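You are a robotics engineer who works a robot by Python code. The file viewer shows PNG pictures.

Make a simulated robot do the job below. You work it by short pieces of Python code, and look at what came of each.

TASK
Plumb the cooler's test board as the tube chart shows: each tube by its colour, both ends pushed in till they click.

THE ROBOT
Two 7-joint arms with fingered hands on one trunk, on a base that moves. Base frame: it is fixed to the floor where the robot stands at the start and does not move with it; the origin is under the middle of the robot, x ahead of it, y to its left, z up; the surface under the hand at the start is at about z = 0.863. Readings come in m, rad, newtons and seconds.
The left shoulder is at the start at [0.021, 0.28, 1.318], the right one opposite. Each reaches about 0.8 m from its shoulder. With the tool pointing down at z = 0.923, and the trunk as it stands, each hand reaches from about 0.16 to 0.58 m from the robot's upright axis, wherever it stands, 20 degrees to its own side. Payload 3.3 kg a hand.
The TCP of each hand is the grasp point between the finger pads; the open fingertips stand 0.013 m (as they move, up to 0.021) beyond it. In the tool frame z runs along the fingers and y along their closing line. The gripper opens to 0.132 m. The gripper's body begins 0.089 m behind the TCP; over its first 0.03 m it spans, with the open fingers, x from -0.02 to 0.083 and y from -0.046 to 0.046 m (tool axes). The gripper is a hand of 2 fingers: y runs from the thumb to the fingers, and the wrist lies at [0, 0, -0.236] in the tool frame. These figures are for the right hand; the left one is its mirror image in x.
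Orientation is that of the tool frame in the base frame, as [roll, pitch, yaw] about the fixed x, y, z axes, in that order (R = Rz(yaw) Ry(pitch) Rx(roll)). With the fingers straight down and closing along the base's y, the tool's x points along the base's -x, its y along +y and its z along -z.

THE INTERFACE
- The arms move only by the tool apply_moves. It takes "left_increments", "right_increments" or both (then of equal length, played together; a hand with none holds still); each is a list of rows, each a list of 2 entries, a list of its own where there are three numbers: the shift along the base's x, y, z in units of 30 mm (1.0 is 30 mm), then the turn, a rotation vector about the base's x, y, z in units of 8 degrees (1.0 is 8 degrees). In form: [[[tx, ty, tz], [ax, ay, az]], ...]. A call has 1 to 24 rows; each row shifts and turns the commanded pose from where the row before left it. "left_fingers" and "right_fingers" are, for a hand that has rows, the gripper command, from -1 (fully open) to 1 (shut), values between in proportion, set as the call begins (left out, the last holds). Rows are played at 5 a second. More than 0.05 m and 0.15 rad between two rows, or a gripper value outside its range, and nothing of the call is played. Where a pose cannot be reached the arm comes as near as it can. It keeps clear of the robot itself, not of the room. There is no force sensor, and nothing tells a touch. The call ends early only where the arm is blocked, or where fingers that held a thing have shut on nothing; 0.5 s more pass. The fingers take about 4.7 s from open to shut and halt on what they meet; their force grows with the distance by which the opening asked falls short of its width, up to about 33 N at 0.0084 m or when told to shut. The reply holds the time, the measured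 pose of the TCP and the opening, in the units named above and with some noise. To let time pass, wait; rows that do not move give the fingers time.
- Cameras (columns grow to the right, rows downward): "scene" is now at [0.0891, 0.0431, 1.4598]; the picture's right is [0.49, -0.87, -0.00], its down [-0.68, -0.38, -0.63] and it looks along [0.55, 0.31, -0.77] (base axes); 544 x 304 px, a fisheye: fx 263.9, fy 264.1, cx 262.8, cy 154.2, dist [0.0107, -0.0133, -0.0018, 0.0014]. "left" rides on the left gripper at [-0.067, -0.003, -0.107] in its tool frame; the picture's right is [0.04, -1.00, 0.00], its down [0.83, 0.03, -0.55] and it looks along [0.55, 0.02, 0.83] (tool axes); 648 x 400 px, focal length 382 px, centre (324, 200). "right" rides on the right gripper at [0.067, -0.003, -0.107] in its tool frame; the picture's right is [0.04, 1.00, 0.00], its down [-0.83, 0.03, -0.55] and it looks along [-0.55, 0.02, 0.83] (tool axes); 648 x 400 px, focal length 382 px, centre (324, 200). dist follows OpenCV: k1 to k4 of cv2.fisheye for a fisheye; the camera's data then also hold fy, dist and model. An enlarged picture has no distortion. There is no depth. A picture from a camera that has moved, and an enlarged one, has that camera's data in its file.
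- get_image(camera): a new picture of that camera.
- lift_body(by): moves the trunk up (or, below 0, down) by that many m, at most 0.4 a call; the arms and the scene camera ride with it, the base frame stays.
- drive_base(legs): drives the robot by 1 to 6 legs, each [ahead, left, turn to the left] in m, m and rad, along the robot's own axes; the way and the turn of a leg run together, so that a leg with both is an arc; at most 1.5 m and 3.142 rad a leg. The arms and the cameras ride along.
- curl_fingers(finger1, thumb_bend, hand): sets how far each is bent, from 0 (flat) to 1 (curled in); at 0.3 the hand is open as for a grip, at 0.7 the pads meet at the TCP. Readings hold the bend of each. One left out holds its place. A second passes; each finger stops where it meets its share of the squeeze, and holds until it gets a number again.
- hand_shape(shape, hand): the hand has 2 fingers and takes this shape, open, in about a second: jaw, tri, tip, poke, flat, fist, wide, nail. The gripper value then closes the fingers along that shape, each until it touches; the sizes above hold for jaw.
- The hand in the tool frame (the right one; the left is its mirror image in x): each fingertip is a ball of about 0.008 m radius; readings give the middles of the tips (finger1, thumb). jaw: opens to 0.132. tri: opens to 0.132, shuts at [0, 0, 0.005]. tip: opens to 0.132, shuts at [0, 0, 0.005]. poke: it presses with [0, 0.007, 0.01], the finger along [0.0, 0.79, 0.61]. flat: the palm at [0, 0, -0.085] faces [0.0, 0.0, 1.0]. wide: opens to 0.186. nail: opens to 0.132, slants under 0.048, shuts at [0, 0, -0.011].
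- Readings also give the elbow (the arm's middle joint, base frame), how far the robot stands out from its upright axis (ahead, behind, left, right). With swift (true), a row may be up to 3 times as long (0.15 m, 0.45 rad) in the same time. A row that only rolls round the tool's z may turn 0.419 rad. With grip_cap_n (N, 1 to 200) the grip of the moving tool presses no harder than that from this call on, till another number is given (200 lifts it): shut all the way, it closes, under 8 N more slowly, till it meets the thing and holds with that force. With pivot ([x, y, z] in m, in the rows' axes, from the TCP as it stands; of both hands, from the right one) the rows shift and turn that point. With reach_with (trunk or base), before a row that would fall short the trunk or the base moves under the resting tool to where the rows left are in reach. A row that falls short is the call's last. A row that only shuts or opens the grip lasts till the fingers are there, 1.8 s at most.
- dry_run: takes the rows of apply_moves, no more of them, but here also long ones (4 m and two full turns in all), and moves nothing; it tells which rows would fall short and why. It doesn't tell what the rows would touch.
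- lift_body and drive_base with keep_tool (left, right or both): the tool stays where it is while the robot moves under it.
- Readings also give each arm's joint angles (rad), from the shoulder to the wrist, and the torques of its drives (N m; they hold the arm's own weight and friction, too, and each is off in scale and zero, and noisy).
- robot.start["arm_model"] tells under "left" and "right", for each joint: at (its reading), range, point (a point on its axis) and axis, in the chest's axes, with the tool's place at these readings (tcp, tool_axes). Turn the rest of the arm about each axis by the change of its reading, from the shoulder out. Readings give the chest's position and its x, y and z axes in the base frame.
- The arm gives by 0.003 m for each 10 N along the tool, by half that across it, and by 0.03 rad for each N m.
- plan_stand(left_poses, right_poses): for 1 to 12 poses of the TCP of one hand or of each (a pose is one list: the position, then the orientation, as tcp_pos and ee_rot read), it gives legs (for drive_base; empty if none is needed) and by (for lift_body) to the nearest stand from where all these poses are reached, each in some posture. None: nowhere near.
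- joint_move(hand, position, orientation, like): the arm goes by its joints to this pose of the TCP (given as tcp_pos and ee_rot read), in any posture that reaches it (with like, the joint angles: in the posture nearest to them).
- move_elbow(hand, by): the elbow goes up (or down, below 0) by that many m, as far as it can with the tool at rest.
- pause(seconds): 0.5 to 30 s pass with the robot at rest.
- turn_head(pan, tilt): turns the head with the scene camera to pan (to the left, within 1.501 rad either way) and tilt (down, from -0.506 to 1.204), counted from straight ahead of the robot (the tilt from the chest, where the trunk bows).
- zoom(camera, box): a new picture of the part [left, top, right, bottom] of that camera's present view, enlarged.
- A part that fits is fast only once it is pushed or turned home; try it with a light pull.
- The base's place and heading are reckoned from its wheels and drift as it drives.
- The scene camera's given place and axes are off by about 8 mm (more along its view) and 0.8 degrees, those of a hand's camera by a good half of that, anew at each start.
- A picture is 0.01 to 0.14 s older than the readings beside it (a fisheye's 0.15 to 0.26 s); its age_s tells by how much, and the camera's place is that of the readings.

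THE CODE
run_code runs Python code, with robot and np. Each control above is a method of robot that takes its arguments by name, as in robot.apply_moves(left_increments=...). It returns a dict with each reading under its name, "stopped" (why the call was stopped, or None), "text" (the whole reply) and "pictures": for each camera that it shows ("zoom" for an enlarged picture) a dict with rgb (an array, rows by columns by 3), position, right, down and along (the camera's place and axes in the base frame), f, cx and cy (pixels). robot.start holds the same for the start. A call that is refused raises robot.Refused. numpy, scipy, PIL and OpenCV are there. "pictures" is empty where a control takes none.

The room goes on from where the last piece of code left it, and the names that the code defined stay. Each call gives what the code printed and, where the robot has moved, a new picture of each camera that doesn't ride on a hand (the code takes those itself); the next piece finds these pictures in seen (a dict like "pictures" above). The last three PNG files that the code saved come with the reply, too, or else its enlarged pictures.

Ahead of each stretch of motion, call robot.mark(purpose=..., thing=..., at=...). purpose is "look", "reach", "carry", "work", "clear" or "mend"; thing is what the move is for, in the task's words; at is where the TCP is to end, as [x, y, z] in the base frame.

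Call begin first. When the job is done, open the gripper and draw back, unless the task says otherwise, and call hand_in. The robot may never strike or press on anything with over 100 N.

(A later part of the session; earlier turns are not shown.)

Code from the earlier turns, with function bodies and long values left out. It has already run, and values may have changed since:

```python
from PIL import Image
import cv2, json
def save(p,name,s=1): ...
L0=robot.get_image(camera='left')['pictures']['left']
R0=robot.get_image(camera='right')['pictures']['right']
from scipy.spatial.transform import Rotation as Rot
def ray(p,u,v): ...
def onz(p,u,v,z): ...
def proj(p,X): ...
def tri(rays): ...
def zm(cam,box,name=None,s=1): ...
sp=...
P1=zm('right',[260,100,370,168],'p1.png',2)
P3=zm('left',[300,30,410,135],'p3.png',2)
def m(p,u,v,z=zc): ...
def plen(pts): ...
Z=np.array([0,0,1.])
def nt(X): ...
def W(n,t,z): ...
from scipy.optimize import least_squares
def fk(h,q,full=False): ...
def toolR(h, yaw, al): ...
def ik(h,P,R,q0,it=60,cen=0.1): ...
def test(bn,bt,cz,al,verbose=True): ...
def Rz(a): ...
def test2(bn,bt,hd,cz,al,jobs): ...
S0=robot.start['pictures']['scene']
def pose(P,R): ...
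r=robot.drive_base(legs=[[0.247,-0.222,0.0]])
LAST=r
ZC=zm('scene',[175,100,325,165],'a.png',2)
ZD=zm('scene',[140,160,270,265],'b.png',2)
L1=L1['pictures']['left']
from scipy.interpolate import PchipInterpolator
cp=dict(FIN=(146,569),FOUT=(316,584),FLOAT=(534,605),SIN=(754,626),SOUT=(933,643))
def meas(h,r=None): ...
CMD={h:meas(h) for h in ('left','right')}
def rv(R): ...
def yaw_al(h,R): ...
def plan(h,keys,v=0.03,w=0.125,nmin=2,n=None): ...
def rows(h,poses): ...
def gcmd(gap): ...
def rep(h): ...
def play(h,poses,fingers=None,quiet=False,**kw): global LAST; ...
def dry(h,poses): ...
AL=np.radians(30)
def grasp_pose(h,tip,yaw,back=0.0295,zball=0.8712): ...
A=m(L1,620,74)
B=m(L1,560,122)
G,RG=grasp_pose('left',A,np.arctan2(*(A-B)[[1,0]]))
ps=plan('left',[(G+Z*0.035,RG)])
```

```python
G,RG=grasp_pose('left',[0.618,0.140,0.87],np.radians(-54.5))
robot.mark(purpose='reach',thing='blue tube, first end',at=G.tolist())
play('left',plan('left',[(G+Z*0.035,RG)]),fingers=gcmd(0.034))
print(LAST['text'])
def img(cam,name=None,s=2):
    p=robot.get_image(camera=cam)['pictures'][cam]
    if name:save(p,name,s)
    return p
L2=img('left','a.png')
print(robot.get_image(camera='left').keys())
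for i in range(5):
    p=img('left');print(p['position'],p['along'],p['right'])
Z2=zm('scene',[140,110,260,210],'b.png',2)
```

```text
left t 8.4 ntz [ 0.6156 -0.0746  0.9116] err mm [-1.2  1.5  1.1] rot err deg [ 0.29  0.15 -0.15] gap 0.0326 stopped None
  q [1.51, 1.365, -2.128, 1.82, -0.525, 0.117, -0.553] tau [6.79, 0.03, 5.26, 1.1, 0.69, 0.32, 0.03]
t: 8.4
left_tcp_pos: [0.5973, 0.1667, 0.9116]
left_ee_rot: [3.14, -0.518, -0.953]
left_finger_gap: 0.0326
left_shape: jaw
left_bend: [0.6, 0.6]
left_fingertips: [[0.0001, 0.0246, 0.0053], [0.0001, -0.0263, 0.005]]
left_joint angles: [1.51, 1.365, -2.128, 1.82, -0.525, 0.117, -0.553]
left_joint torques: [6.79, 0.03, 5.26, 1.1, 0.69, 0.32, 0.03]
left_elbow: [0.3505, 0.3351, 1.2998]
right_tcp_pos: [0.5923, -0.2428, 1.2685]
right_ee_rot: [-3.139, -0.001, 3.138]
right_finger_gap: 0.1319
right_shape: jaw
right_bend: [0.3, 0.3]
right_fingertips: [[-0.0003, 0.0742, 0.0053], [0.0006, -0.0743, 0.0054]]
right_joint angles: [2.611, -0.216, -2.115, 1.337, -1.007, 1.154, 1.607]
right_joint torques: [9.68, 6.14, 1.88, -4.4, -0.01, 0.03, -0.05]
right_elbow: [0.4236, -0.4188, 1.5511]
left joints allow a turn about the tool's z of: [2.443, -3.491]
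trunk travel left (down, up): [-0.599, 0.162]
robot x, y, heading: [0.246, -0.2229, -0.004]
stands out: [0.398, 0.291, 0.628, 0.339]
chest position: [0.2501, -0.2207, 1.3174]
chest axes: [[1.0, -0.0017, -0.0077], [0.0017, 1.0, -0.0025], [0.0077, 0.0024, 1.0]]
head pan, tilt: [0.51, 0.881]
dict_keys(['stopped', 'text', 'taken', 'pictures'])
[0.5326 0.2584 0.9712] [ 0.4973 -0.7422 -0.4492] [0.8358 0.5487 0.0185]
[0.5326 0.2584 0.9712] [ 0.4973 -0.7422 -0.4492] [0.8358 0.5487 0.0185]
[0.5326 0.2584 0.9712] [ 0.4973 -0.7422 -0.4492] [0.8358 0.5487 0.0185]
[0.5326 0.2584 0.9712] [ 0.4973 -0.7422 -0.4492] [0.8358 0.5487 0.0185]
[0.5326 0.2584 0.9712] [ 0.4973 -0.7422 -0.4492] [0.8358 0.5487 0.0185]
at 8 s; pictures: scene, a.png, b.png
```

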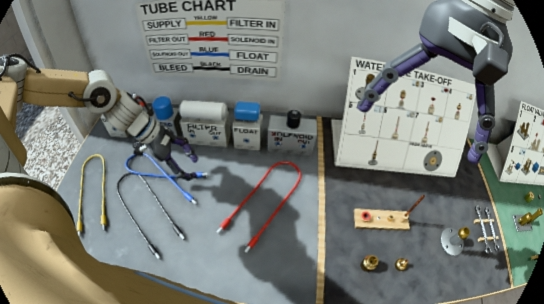

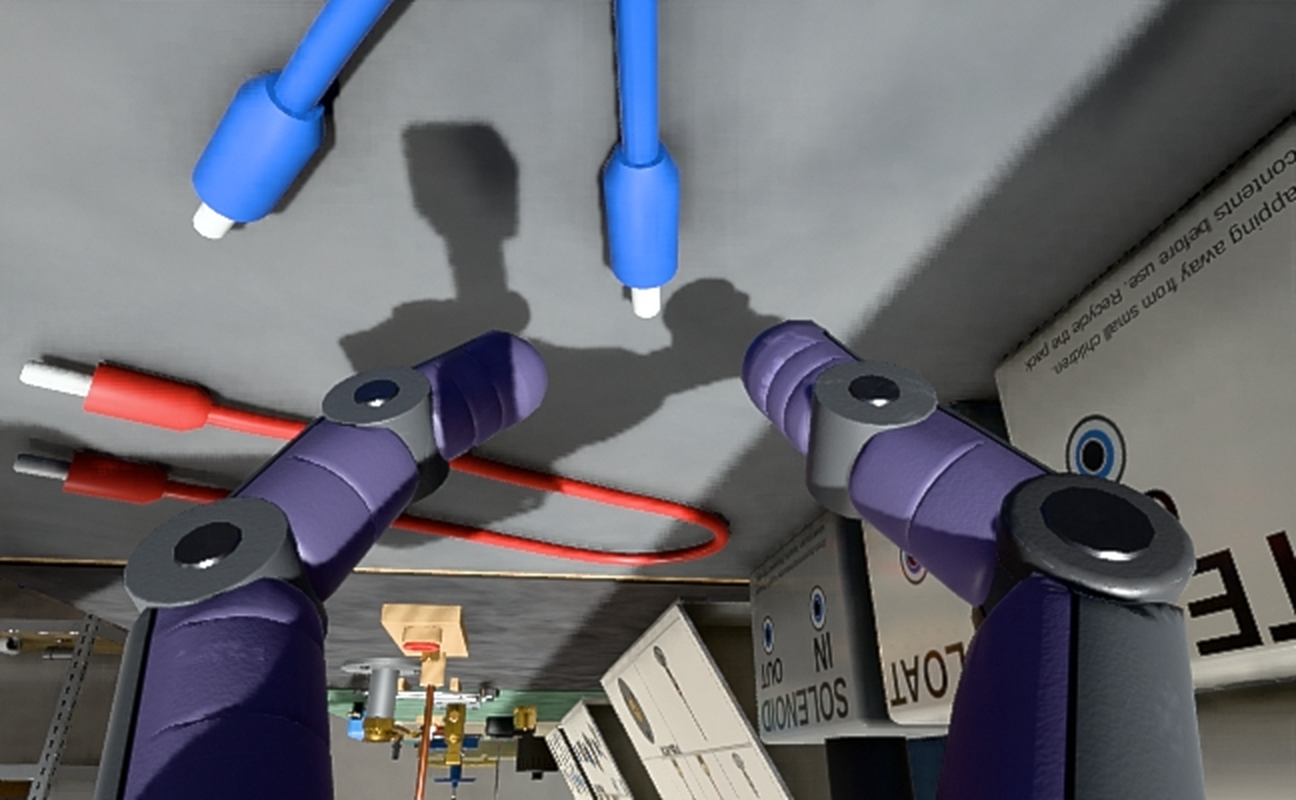

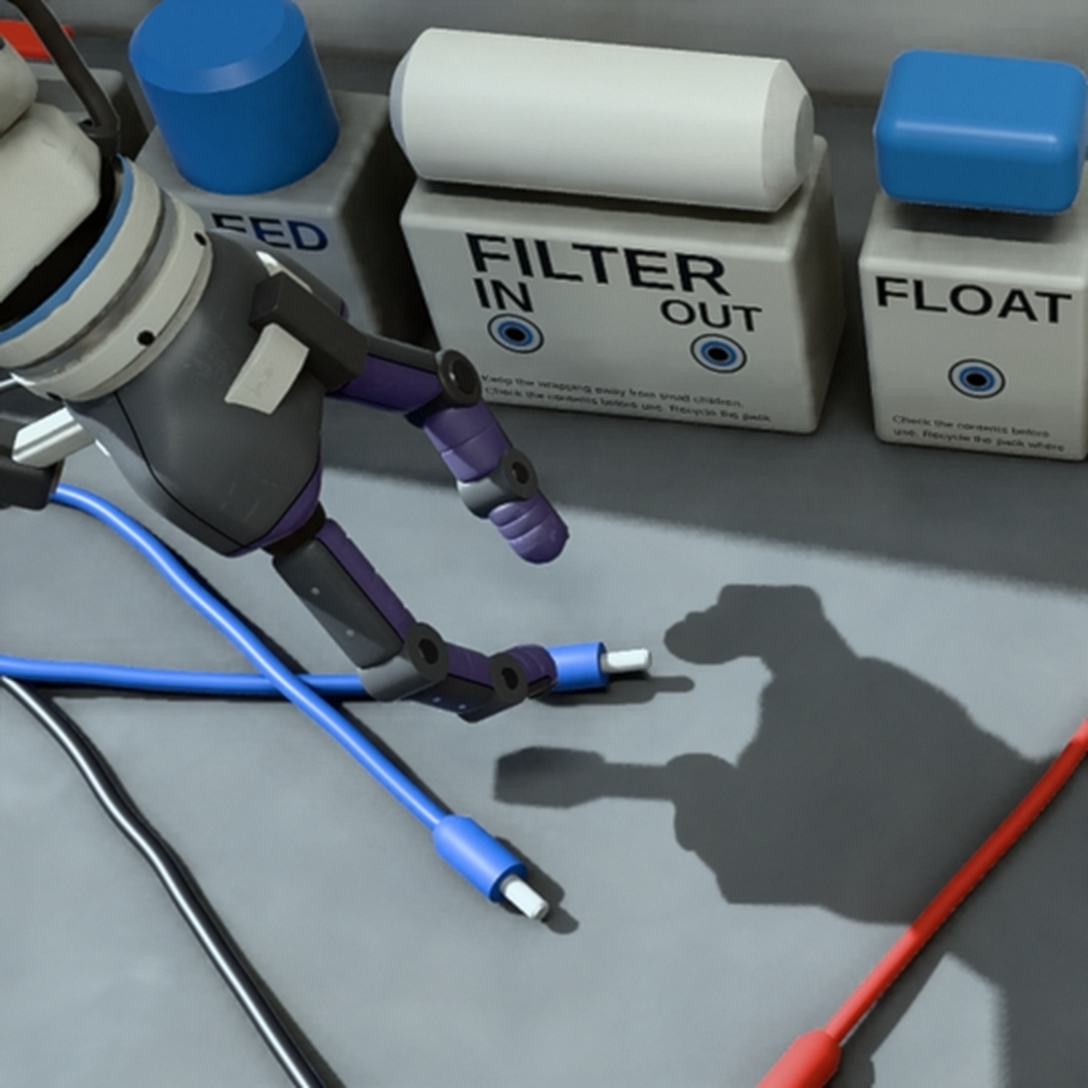

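```python
def camR(p):
    M=np.column_stack([p['right'],p['down'],p['along']]);u,_,vt=np.linalg.svd(M);return u@vt
for p,rr,h in [(L0,robot.start,'left'),(L1,r,'left'),(L2,LAST,'left'),(R0,robot.start,'right'),(img('right'),LAST,'right')]:
    P,R=meas(h,rr);print(R.T@(p['position']-P),R.T@p['along'],R.T@p['right'],p['position'])
print(S0['position'],ZC['position'],Z2['position'],S0['along'],ZC['along'],Z2['along'])
P,R=meas('left')
for f in LAST['left_fingertips']:
    X=P+R@np.array(f);print(proj(L2,X)*2, 2*382.4*0.008/np.linalg.norm(X-L2['position']))
E1=zm('left',[215,110,435,240],'a.png',2)
E2=zm('left',[270,60,370,170],'b.png',2)
E3=zm('left',[360,195,580,335],'c.png',2)
RD2=LAST
```

```text
[-0.0653 -0.0018 -0.1065] [0.5525 0.0233 0.8332] [ 0.0408 -0.9992  0.0008] [0.4488 0.3473 1.3182]
[-0.0666 -0.0028 -0.1067] [0.5504 0.0232 0.8346] [ 0.0404 -0.9992  0.0011] [0.6974 0.1193 1.3188]
[-0.068  -0.0002 -0.1073] [0.5535 0.0232 0.8325] [ 0.0412 -0.9991  0.0006] [0.5326 0.2584 0.9712]
[ 0.0681 -0.0025 -0.1059] [-0.5524  0.0226  0.8332] [0.0429 0.999  0.0013] [ 0.2803 -0.0187  1.3744]
[ 0.0657 -0.0018 -0.1039] [-0.5525  0.0219  0.8333] [0.0428 0.9991 0.0022] [ 0.5267 -0.2441  1.3725]
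[0.0891 0.0431 1.4598] [ 0.3387 -0.185   1.46  ] [ 0.3342 -0.1802  1.4608] [ 0.553   0.3088 -0.7738] [ 0.552   0.3095 -0.7743] [ 0.554   0.3073 -0.7737]
[521.0772 371.5066] 45.67753783046782
[817.4681 362.0499] 45.679840928712075
at 8 s; pictures: a.png, b.png, c.png
```

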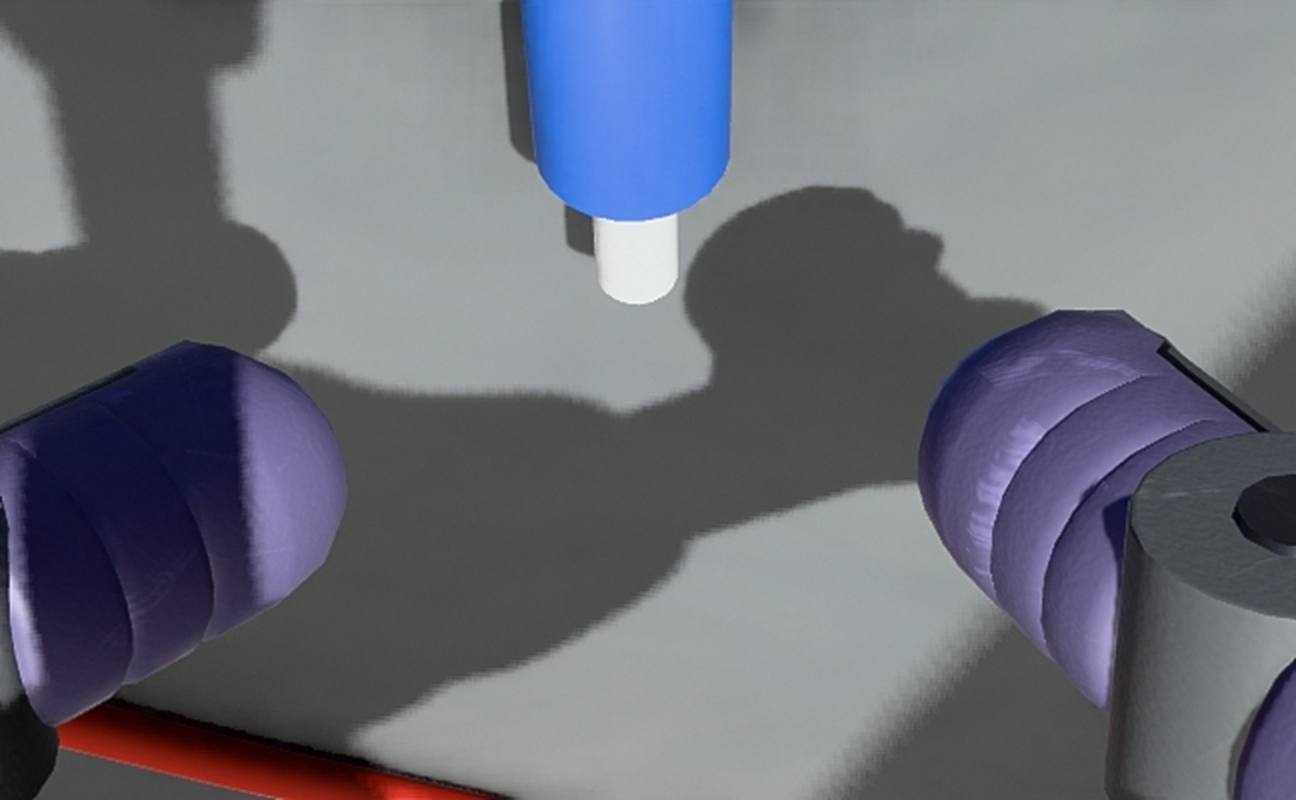

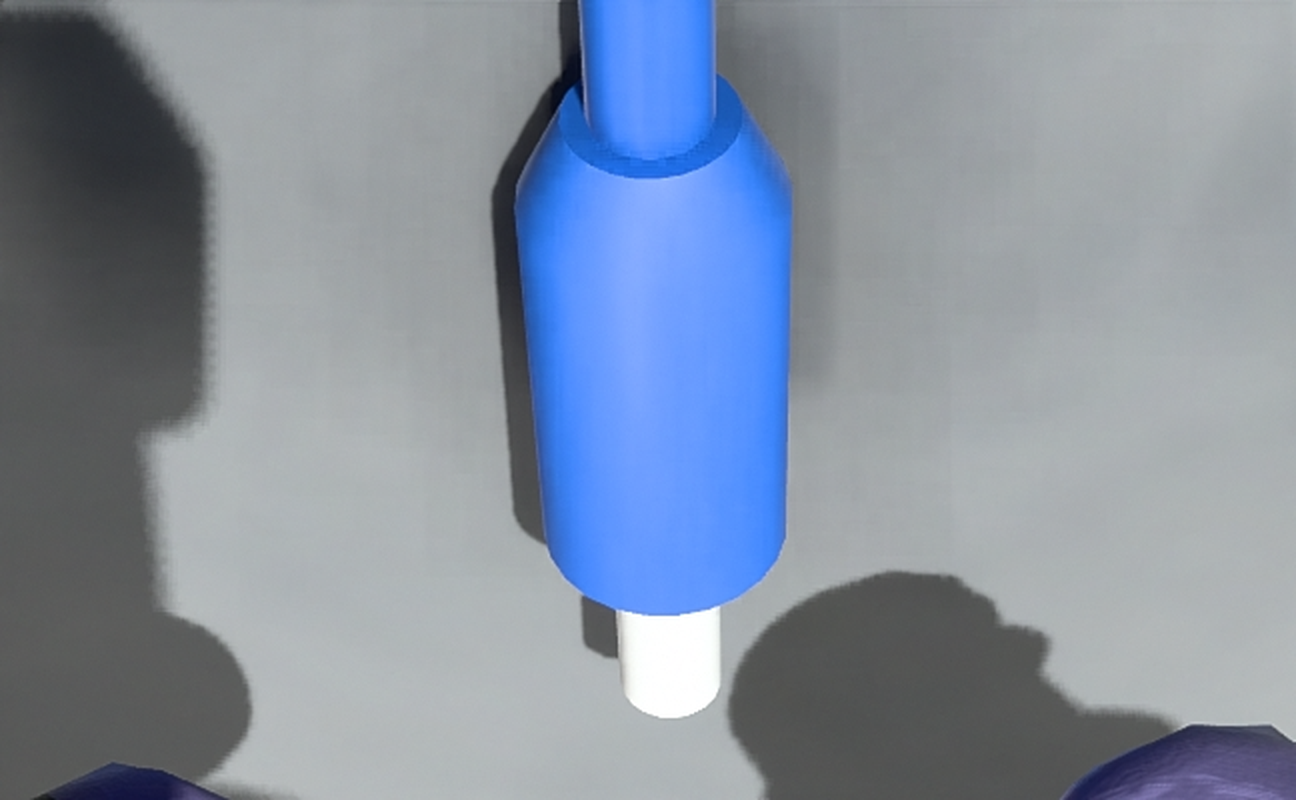

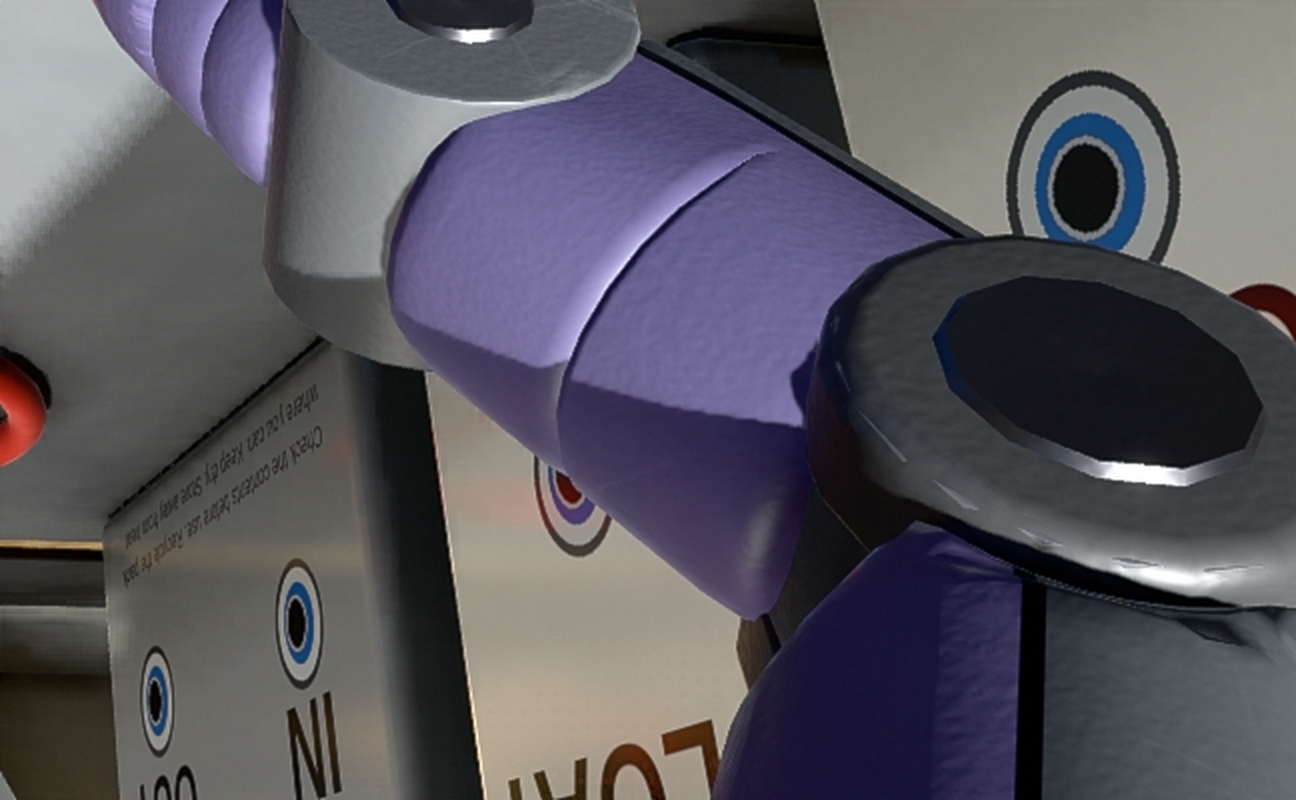

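```python
from scipy.ndimage import map_coordinates, gaussian_filter
from scipy.spatial import ConvexHull
def ortho(right,along):
    a=np.array(along)/np.linalg.norm(along);r_=np.array(right)-a*(a@right);r_/=np.linalg.norm(r_);return np.column_stack([r_,np.cross(a,r_),a])
MNT={'left':(np.array([-0.0668,-0.0026,-0.1068]),ortho([0.0408,-0.9992,0.0008],[0.5522,0.0232,0.8334])),
     'right':(np.array([0.0668,-0.0026,-0.1068]),ortho([0.0425,0.9991,0.0015],[-0.5523,0.0226,0.8333]))}
COR={'left':np.zeros(6),'right':np.zeros(6),'scene':np.zeros(6)}
def tcp_of(h,p):
    R=camR(p)@MNT[h][1].T;return np.array(p['position'])-R@MNT[h][0],R
def fix(p,h,c=None):
    c=COR[h] if c is None else c
    R=camR(p);q=dict(p);q['position']=np.array(p['position'])+R@c[:3];R2=R@Rot.from_rotvec(c[3:]).as_matrix()
    q['right'],q['down'],q['along']=R2.T;return q
def projs(p,X):
    d=(np.atleast_2d(X)-p['position'])@camR(p);return np.c_[p['cx']+p['f']*d[:,0]/d[:,2],p['cy']+p['f']*d[:,1]/d[:,2]]
GEO=dict(rs=0.003175,ls=0.015,ch=0.0008,R=0.007,lc=0.024,lk=0.006,rk=0.0044)
def dirv(y,pt): return np.array([np.cos(y)*np.cos(pt),np.sin(y)*np.cos(pt),np.sin(pt)])
ANG=np.linspace(0,2*np.pi,72,endpoint=False)
def ring(c,d,r_):
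    a=np.cross(d,Z);a/=np.linalg.norm(a);b=np.cross(a,d);return c+r_*(np.outer(np.cos(ANG),a)+np.outer(np.sin(ANG),b))
def parts(x,g):
    F=x[:3];d=dirv(x[3],x[4])   # F: centre of sleeve's front face
    sl=np.vstack([ring(F,d,g['R']),ring(F-d*g['lc'],d,g['R']),ring(F-d*(g['lc']+g['lk']),d,g['rk'])])
    st=np.vstack([ring(F,d,g['rs']),ring(F+d*(g['ls']-g['ch']),d,g['rs']),ring(F+d*g['ls'],d,g['rs']-g['ch'])])
    tb=np.vstack([ring(F-d*(g['lc']+g['lk']),d,0.0036),ring(F-d*0.06,d,0.005)])
    return sl,st,tb
def hull(p,X):
    U=projs(p,X);return U[ConvexHull(U).vertices]
def sdist(H,Q):
    E=np.roll(H,-1,0)-H;n_=np.c_[E[:,1],-E[:,0]];n_/=np.linalg.norm(n_,axis=1)[:,None]+1e-12
    return (Q@n_.T-(H*n_).sum(1)).max(1)
def samp(H,step=2.0):
    Hc=np.vstack([H,H[:1]]);c=np.r_[0,np.cumsum(np.linalg.norm(np.diff(Hc,axis=0),axis=1))];s=np.arange(0,c[-1],step)
    Q=np.c_[np.interp(s,c,Hc[:,0]),np.interp(s,c,Hc[:,1])];E=np.roll(Q,-1,0)-np.roll(Q,1,0);n_=np.c_[E[:,1],-E[:,0]];return Q,n_/np.linalg.norm(n_,axis=1)[:,None]
def edges(p,Q,n_,rng,thr=6):
    if 'sm' not in p:p['sm']=gaussian_filter(np.asarray(p['rgb'],float),(0.7,0.7,0))
    im=p['sm'];o=np.arange(-rng-1,rng+1.01,0.25)
    X=Q[:,None,:]+o[None,:,None]*n_[:,None,:]
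    I=np.stack([map_coordinates(im[...,c],[X[...,1]-.5,X[...,0]-.5],order=1,mode='nearest') for c in range(3)],-1)
    G_=np.linalg.norm(I[:,4:]-I[:,:-4],axis=2);oo=o[2:-2]
    k=(G_*np.exp(-0.5*(oo/rng)**2)).argmax(1);ok=(G_[np.arange(len(k)),k]>thr)&(k>0)&(k<len(oo)-1)
    ok&=(Q[:,0]>3)&(Q[:,1]>3)&(Q[:,0]<im.shape[1]-3)&(Q[:,1]<im.shape[0]-3)
    return (Q+oo[k][:,None]*n_)[ok]
def plug_edges(p,x,g,rng,stem=True):
    Hs,Ht,Hb=[hull(p,X) for X in parts(x,g)]
    front=(p['position']-x[:3])@dirv(x[3],x[4])>0
    Q,n_=samp(Hs);k=sdist(Hb,Q)>2
    if front:k&=sdist(Ht,Q)>3
    Es=edges(p,Q[k],n_[k],rng)
    Q,n_=samp(Ht,1.0);k=sdist(Hs,Q)>3
    Et=edges(p,Q[k],n_[k],rng) if stem and k.any() else np.zeros((0,2))
    return Es,Et
def plug_res(p,x,g,E):
    sl,st,_=parts(x,g);return np.r_[sdist(hull(p,sl),E[0]),sdist(hull(p,st),E[1])]
def fit_plug(p,x0,free=(0,1,2,3,4),gfree=(),rngs=(12,8,4,2.5,2),name=None,stem=True):
    x=np.array(x0,float);g=dict(GEO);free=list(free);sc=np.array([1e-3]*3+[2e-2]*2)
    for rng in rngs:
        E=plug_edges(p,x,g,rng,stem)
        def un(v):
            xx=x.copy();xx[free]+=v[:len(free)]*sc[free];gg=dict(g)
            for k,a in zip(gfree,v[len(free):]):gg[k]+=a*1e-3
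            return xx,gg
        s=least_squares(lambda v:np.r_[plug_res(p,*un(v),E),0.05*v],np.zeros(len(free)+len(gfree)),loss='cauchy',f_scale=max(0.6,rng/4),diff_step=None)
        x,g=un(s.x)
    res=plug_res(p,x,g,E)
    if name: draw(p,[hull(p,X) for X in parts(x,g)[:2]],np.vstack(E),name)
    return x,g,E,(round(float(np.median(np.abs(res))),2),round(float((np.abs(res)<1).mean()),2))
def draw(p,polys,pts,name):
    im=cv2.resize(np.asarray(p['rgb']).astype(np.uint8),None,fx=2,fy=2,interpolation=cv2.INTER_CUBIC)
    for H in polys:cv2.polylines(im,[np.round((H*2-.5)*16).astype(np.int32)],True,(0,255,0),1,cv2.LINE_AA,4)
    for q in pts[::2]:cv2.circle(im,(int(q[0]*2),int(q[1]*2)),1,(255,0,255),-1)
    Image.fromarray(im).save(name)
def x_from(p,a,b,z=0.87):
    A=m(p,*a,z=z);B=m(p,*b,z=z);y=np.arctan2(*(A-B)[[1,0]]);return np.r_[A+(B-A)/3,y,0]
gf=('rs','ls','ch','R','lc','lk','rk')
for p,a,b,nm in [(P3,(594,712),(377,550),'a.png'),(P3,(930,318),(703,128),None),(P1,(362,243),(337,578),'b.png'),(P1,(1025,317),(972,645),None),(E2,(670,675),(650,115),'c.png')]:
    x,g,E,q=fit_plug(p,x_from(p,a,b),free=(0,1,3),gfree=gf,name=nm);print(x,{k:round(v*1000,2) for k,v in g.items()},q)
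```

```text
[ 0.2725  0.3364  0.87   -2.2641  0.    ] {'rs': np.float64(3.21), 'ls': np.float64(14.95), 'ch': np.float64(0.8), 'R': np.float64(7.11), 'lc': np.float64(24.13), 'lk': np.float64(5.83), 'rk': np.float64(4.07)} (0.02, 0.98)
[ 0.3339  0.2853  0.87   -2.264   0.    ] {'rs': np.float64(3.18), 'ls': np.float64(15.08), 'ch': np.float64(0.9), 'R': np.float64(7.04), 'lc': np.float64(24.23), 'lk': np.float64(5.81), 'rk': np.float64(4.05)} (0.02, 0.98)
[ 0.4998 -0.0587  0.87    3.0662  0.    ] {'rs': np.float64(3.14), 'ls': np.float64(13.19), 'ch': np.float64(0.0), 'R': np.float64(6.99), 'lc': np.float64(23.72), 'lk': np.float64(5.81), 'rk': np.float64(4.03)} (0.25, 0.95)
[0.5057 0.0205 0.87   3.065  0.    ] {'rs': np.float64(3.12), 'ls': np.float64(12.8), 'ch': np.float64(-0.02), 'R': np.float64(6.95), 'lc': np.float64(23.9), 'lk': np.float64(5.81), 'rk': np.float64(4.04)} (0.24, 0.98)
[ 0.6075  0.1463  0.87   -0.9712  0.    ] {'rs': np.float64(3.24), 'ls': np.float64(16.95), 'ch': np.float64(0.03), 'R': np.float64(7.17), 'lc': np.float64(26.41), 'lk': np.float64(6.2), 'rk': np.float64(4.37)} (0.25, 0.96)
at 8 s; pictures: a.png, b.png, c.png
```

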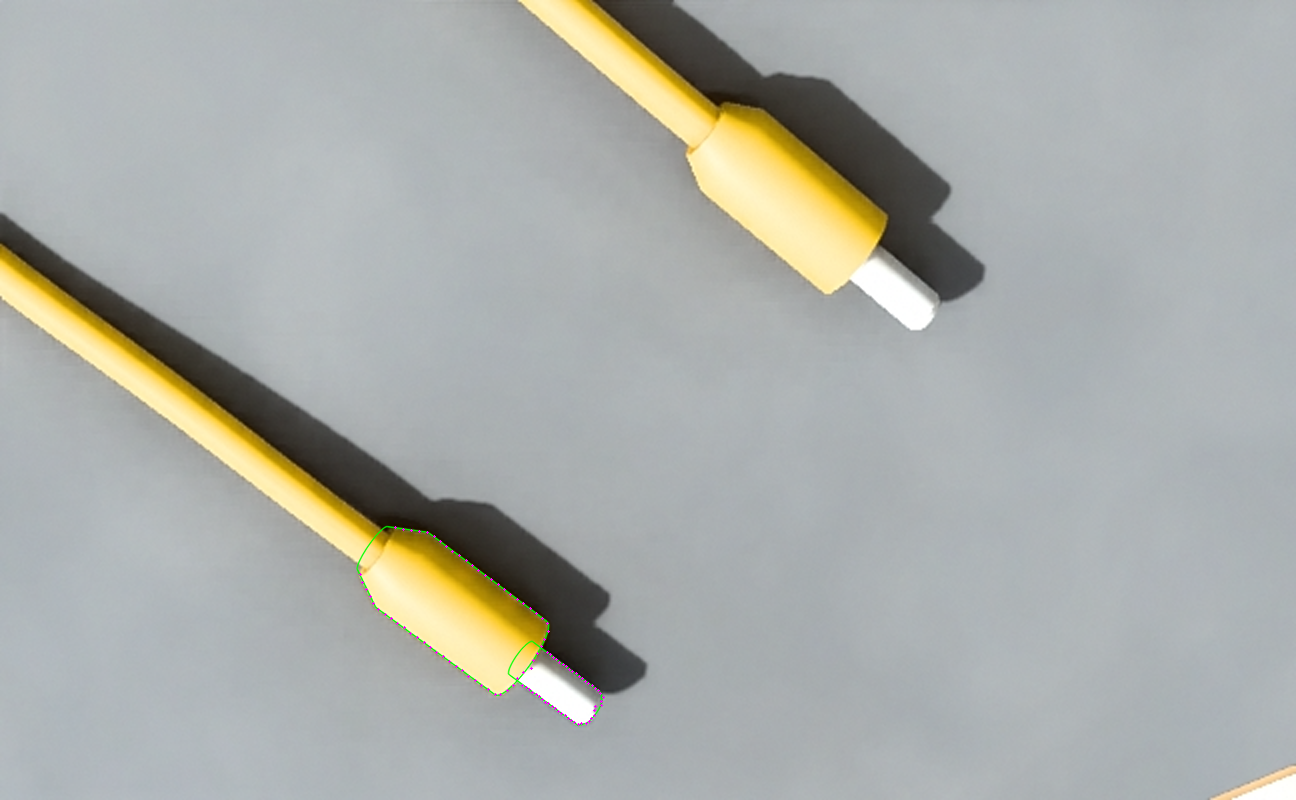

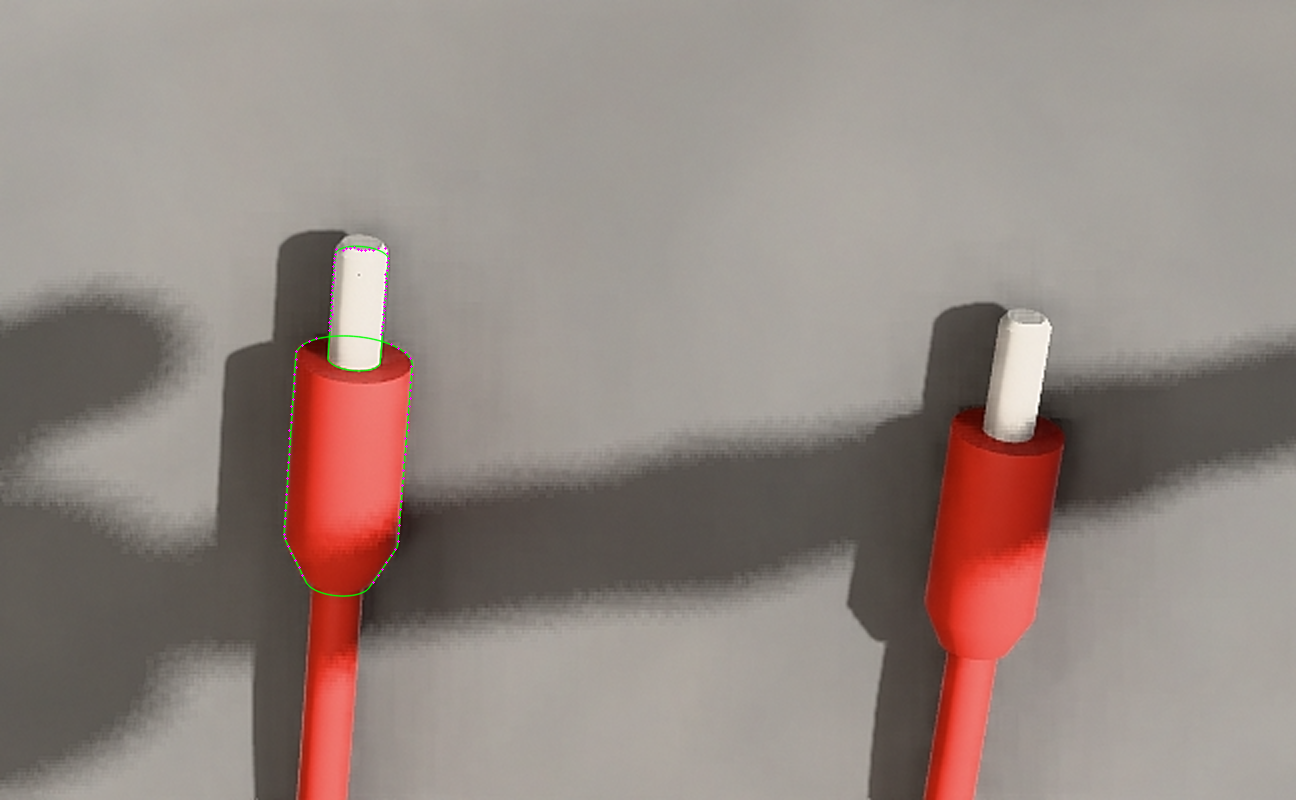

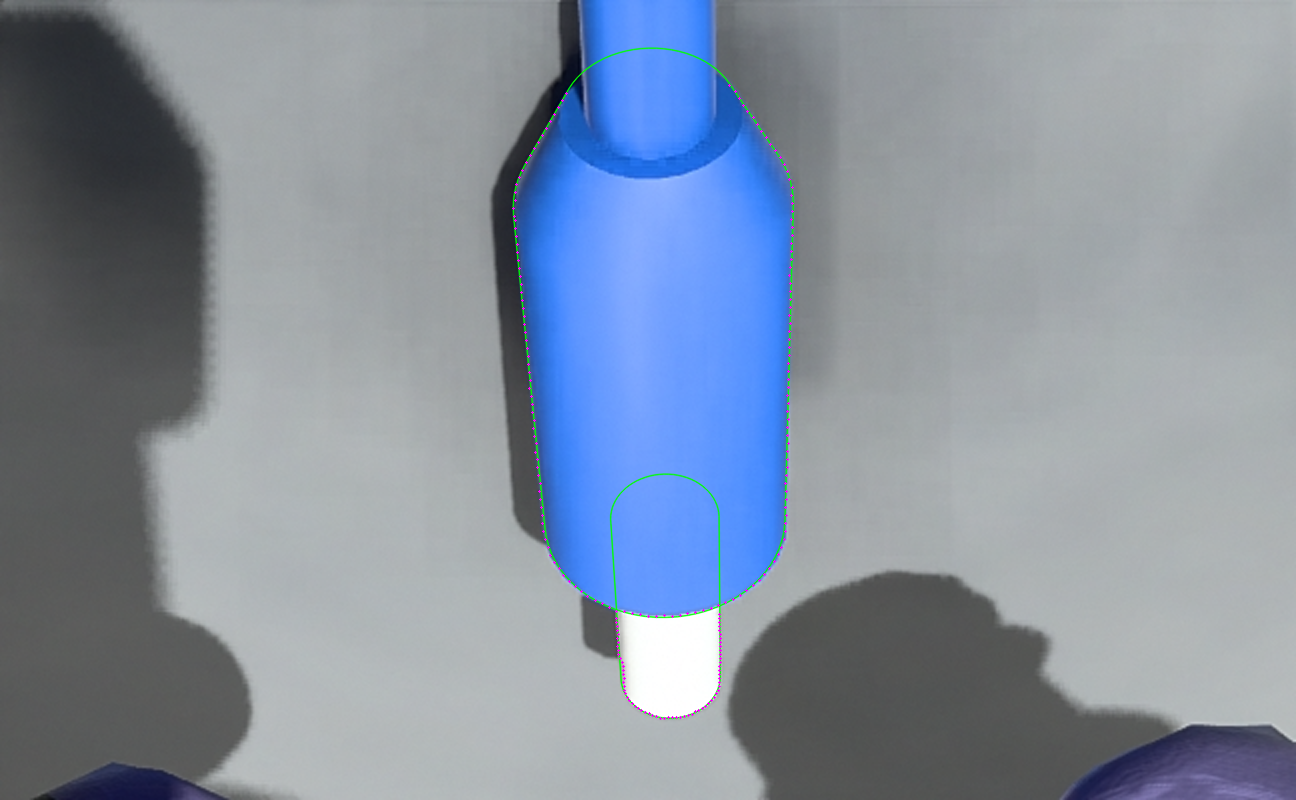

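```python
GEO.update(rk=0.004,ch=0.0008)
xB2,g,E,q=fit_plug(E2,x,name='a.png');print(xB2,np.degrees(xB2[3:]),q)
E4=zm('left',[70,25,190,125]);xB1,g,E,q=fit_plug(E4,x_from(L2,(208,222),(297,95)),name='b.png');print(xB1,np.degrees(xB1[3:]),q)
E5=zm('left',[0,165,115,260]);xR1,g,E,q=fit_plug(E5,x_from(L2,(22,372),(208,412)),name='c.png');print(xR1,np.degrees(xR1[3:]),q)
xR2,g,E,q=fit_plug(E5,x_from(L2,(15,463),(166,487)));print(xR2,np.degrees(xR2[3:]),q)
print(tcp_of('left',L2)[0],CMD['left'][0],np.degrees(rv(tcp_of('left',L2)[1]@CMD['left'][1].T)))
print(tcp_of('left',L1)[0],meas('left',r)[0])
o1={}
for k,a,b in [('B2',(620,74),(560,122)),('B1',(672,220),(602,211)),('R1',(818,268),(829,203)),('R2',(944,274),(963,208)),('Y1',(417,542),(367,518)),('Y2',(466,481),(417,454))]:
    x_,g,E,q=fit_plug(L1,x_from(L1,a,b),free=(0,1,3),rngs=(2,1.5,1.5));o1[k]=x_;print(k,x_,q)
# finger ball outlines
def ballfit(p,c,r0,a0,a1):
    c=np.array(c)/2.;r0=r0/2.
    for rng in (6,3,2):
        a=np.radians(np.linspace(a0,a1,60));n_=np.c_[np.cos(a),np.sin(a)];E=edges(p,c+r0*n_,n_,rng*r0/60+1)
        s=least_squares(lambda v:np.linalg.norm(E-v[:2],axis=1)-v[2],np.r_[c,r0],loss='cauchy');c=s.x[:2];r0=s.x[2]
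    print(c*2,r0*2,np.abs(s.fun).mean());return E
BE=[(E1,ballfit(E1,(205,482),140,-70,45),RD2['left_fingertips'][0]),(E1,ballfit(E1,(1065,458),146,150,260),RD2['left_fingertips'][1]),
    (L1,ballfit(L1,(222,390),48,-70,30),r['left_fingertips'][0]),(L1,ballfit(L1,(1078,360),49,160,260),r['left_fingertips'][1])]
```

```text
[ 0.605   0.1501  0.8736 -0.9707  0.0895] [-55.6175   5.1259] (0.25, 0.96)
[ 0.53    0.1261  0.8708 -1.7421 -0.0158] [-99.8173  -0.9071] (0.25, 0.98)
[ 0.5103  0.0315  0.8751  3.1825 -0.0356] [182.3466  -2.0401] (0.54, 0.69)
[ 0.5023 -0.0609  0.8694  3.0724 -0.0043] [176.0357  -0.2483] (0.25, 1.0)
[0.5946 0.1663 0.9117] [0.599  0.1658 0.9105] [ 0.1533  0.1833 -0.161 ]
[0.6303 0.1219 1.2122] [0.6303 0.1221 1.2124]
B2 [ 0.6051  0.1509  0.87   -0.9899  0.    ] (0.01, 1.0)
B1 [ 0.5305  0.1265  0.87   -1.771   0.    ] (0.22, 0.98)
R1 [0.5085 0.0192 0.87   3.064  0.    ] (0.19, 1.0)
R2 [ 0.5014 -0.0611  0.87    3.0644  0.    ] (0.23, 1.0)
Y1 [ 0.2767  0.3349  0.87   -2.3007  0.    ] (0.26, 1.0)
Y2 [ 0.3371  0.284   0.87   -2.3015  0.    ] (0.25, 0.93)
[210.8093 486.6832] 134.46253961150467 0.439743501393347
[1066.2473  466.6767] 146.93046577237536 0.44234722719990055
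[224.5195 387.9321] 47.25318766137817 0.3597741861629839
[1075.8849  364.5312] 48.22862860546364 0.142914285234038
at 8 s; pictures: a.png, b.png, c.png
```

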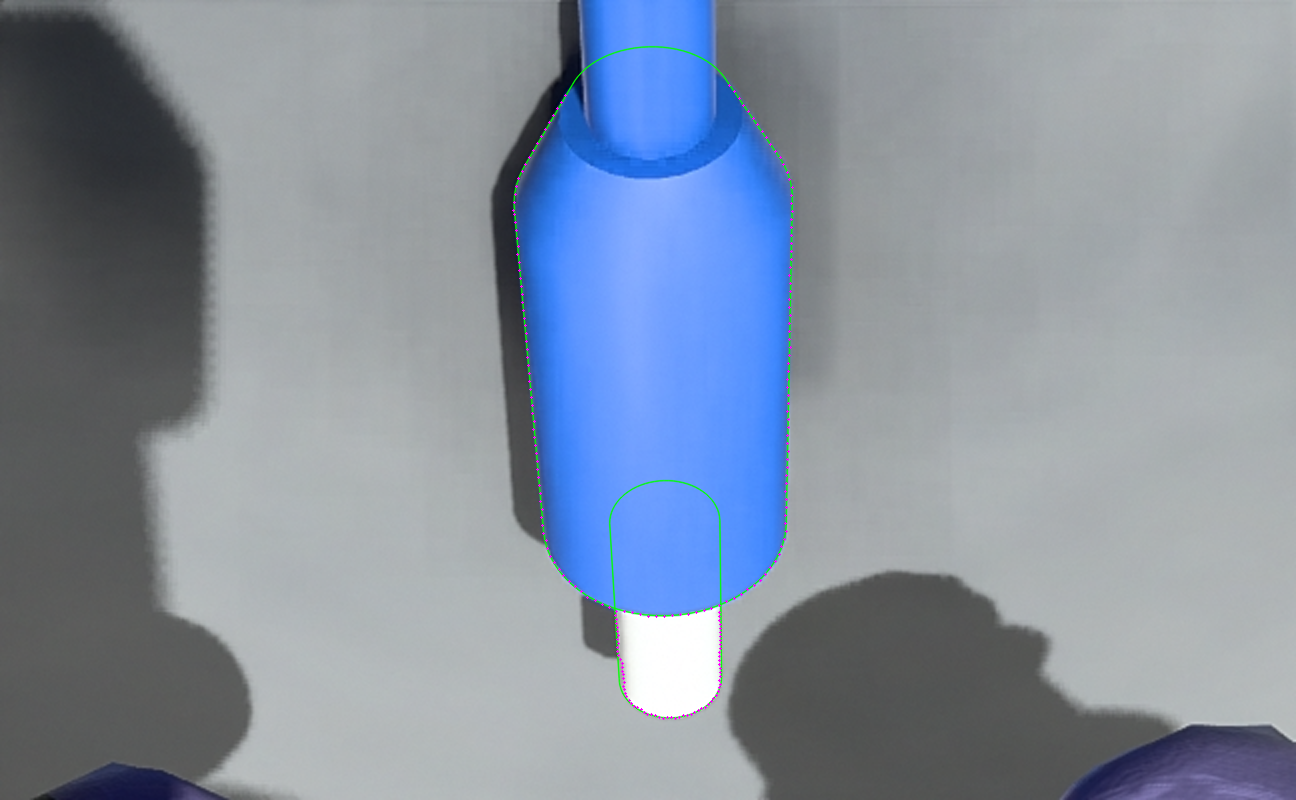

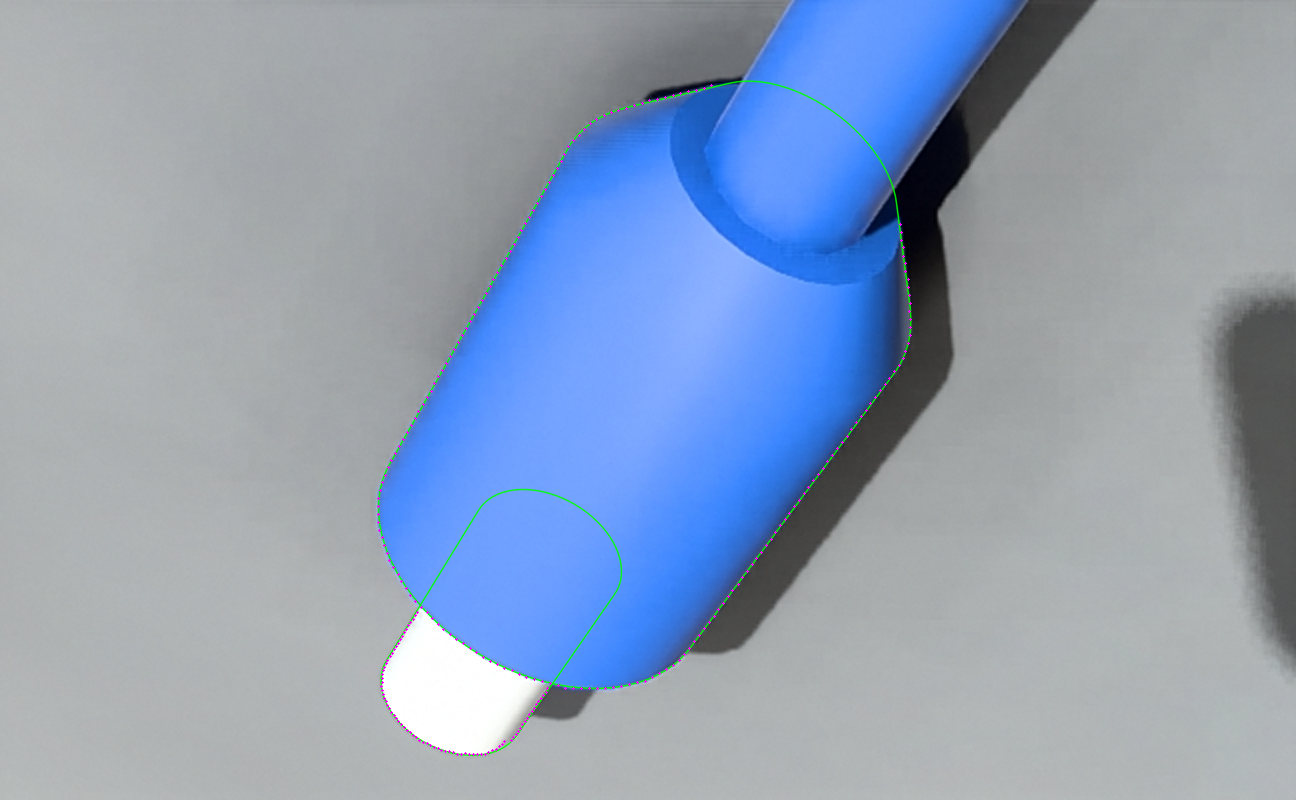

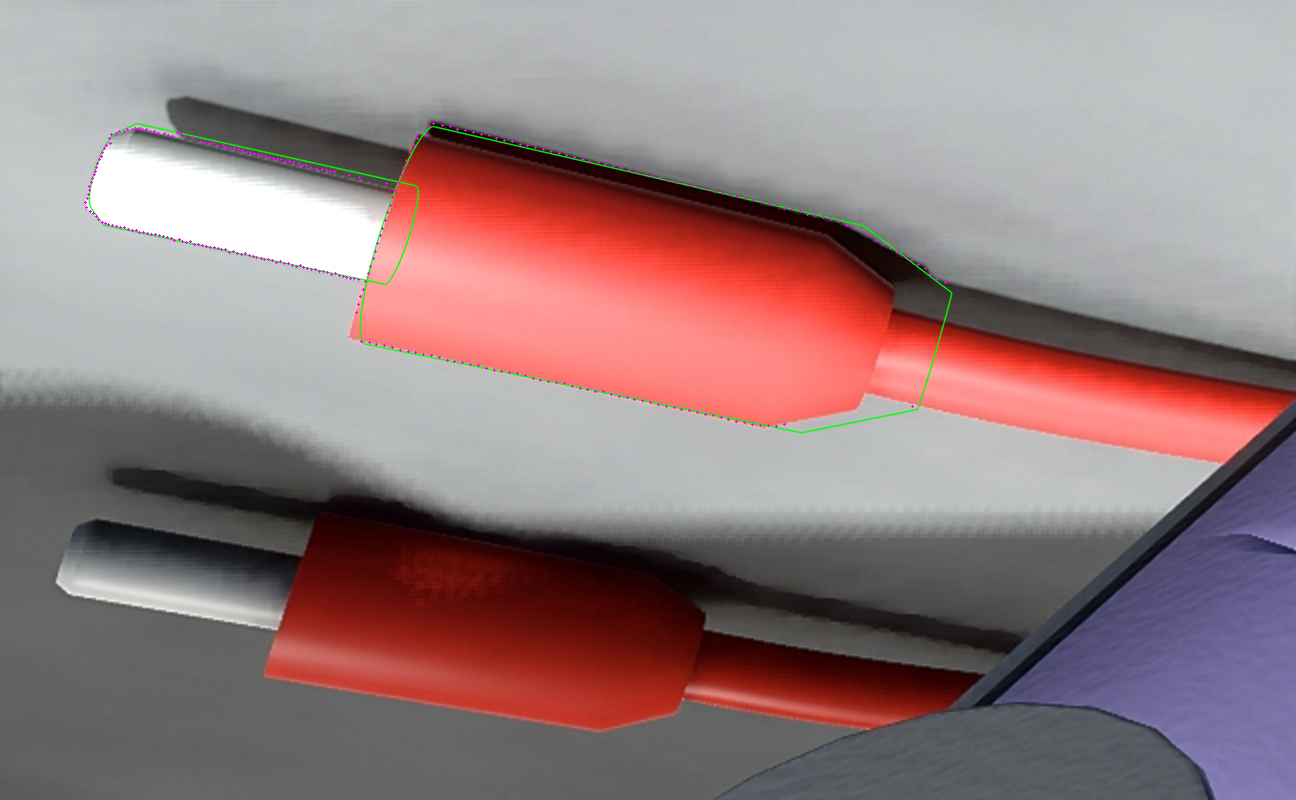

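```python
def ball_res(h,c,rads,BE):
    out=[]
    for i,(p,E,f) in enumerate(BE):
        P,R=tcp_of(h,p);X=P+R@np.array(f);q=fix(p,h,c)
        D=np.c_[(E[:,0]-q['cx'])/q['f'],(E[:,1]-q['cy'])/q['f'],np.ones(len(E))]@camR(q).T;D/=np.linalg.norm(D,axis=1)[:,None]
        out.append((np.linalg.norm(np.cross(X-q['position'],D),axis=1)-rads[i%2])/0.0002/np.sqrt(len(E)/3))
    return np.concatenate(out)
def moved(p,h,c,X):
    q=fix(p,h,c);return q['position']+camR(q)@camR(p).T@(X-p['position'])
def fres(v):
    c=v[:6];out=[ball_res('left',c,v[6:8],BE),c[:3]/np.array([.002,.002,.004]),c[3:]/0.005,(v[6:8]-0.0085)/0.001]
    for k,x2 in (('B2',xB2),('B1',xB1),('R2',xR2)):
        X=moved(L2,'left',c,x2[:3]);o=fix(L1,'left',c)['position'];d=moved(L1,'left',c,o1[k][:3])-o;d/=np.linalg.norm(d)
        out.append(np.cross(X-o,d)/0.001)
    out.append([(moved(L2,'left',c,xB1[:3])[2]-v[8])/0.0005,(moved(L2,'left',c,xR2[:3])[2]-v[8])/0.0005])
    return np.concatenate(out)
s=least_squares(fres,np.r_[np.zeros(6),.008,.008,.87],x_scale=1e-3);print(s.x*1000,s.cost,np.sqrt(np.diag(np.linalg.inv(s.jac.T@s.jac)))*1000)
for x_ in (xB2,xB1,xR2):print(moved(L2,'left',s.x[:6],x_[:3]))
cL=s.x[:6].copy()
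```

```text
[  2.9566  -2.6531  -1.126   -6.3111  -8.1723  -6.462    8.7339   8.383  870.7241] 12.759771999446945 [0.5788 0.2755 0.3745 1.7841 2.4876 2.1057 0.2836 0.2599 0.5087]
[0.6054 0.1522 0.8726]
[0.5302 0.1285 0.8704]
[ 0.5017 -0.0583  0.8711]
at 8 s; pictures: none, as the robot has not moved
```

```python
COR['left']=cL
def sync(h):
    p=img(h);old=CMD[h];CMD[h]=tcp_of(h,p)
    print('sync',nt(CMD[h][0]),'off mm',(nt(CMD[h][0]-old[0])*1000).round(2),'deg',np.degrees(nt(rv(CMD[h][1]@old[1].T))).round(2));return p
def zat(h,X,half=54,name=None):
    p=fix(img(h),h);u=projs(p,X)[0];hy=half*400/648
    u=np.clip(u,[half,hy],[648-half,400-hy])
    return fix(zm(h,[u[0]-half,u[1]-hy,u[0]+half,u[1]+hy],name,2),h)
def xmove(p,h,x,c=None):
    c=COR[h] if c is None else c
    F=moved(p,h,c,x[:3]);d=moved(p,h,c,x[:3]+dirv(x[3],x[4]))-F;return np.r_[F,np.arctan2(d[1],d[0]),np.arcsin(d[2])]
def grasp_x(h,x,back=0.014,zmin=0.872):
    R=toolR(h,x[3],AL);B=x[:3]-dirv(x[3],x[4])*back;B[2]=max(B[2],zmin)
    return B-R@np.array([0,-0.0006,0.0051]),R
xb=xmove(L2,'left',xB2);print(xb)
sync('left')
G,RG=grasp_x('left',xb)
robot.mark(purpose='reach',thing='blue tube, first end',at=G.tolist())
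play('left',plan('left',[(G,RG)],v=0.012))
L3=sync('left');save(L3,'a.png',2)
p=zat('left',xb[:3]-dirv(*xb[3:])*0.01,90);x3,g,E,q=fit_plug(p,xb,name='b.png',rngs=(8,4,2.5,2));print(x3,q)
P,R=CMD['left'];print([P+R@np.array(f) for f in LAST['left_fingertips']],R.T@(x3[:3]-0.014*dirv(*x3[3:])-P))
```

```text
[ 0.6054  0.1522  0.8726 -0.9743  0.0955]
sync [ 0.613  -0.0739  0.9117] off mm [-3.83  2.17  1.13] deg [ 0.21  0.11 -0.16]
left t 9.9 ntz [ 0.6162 -0.076   0.8783] err mm [ 2.6 -1.   1.9] rot err deg [-0.04 -0.19  0.18] gap 0.0336 stopped None
  q [1.393, 1.29, -2.147, 1.716, -0.394, 0.143, -0.592] tau [6.17, 1.0, 4.03, 0.08, 0.32, -0.04, -0.02]
sync [ 0.6161 -0.0743  0.8775] off mm [2.42 0.69 1.12] deg [-0.06 -0.06  0.01]
[ 0.6069  0.1526  0.8717 -0.9224  0.0941] (0.26, 0.77)
[array([0.5788, 0.151 , 0.873 ]), array([0.6197, 0.1784, 0.8734])] [-0.0008  0.0012  0.0078]
at 10 s; pictures: scene, a.png, b.png
```

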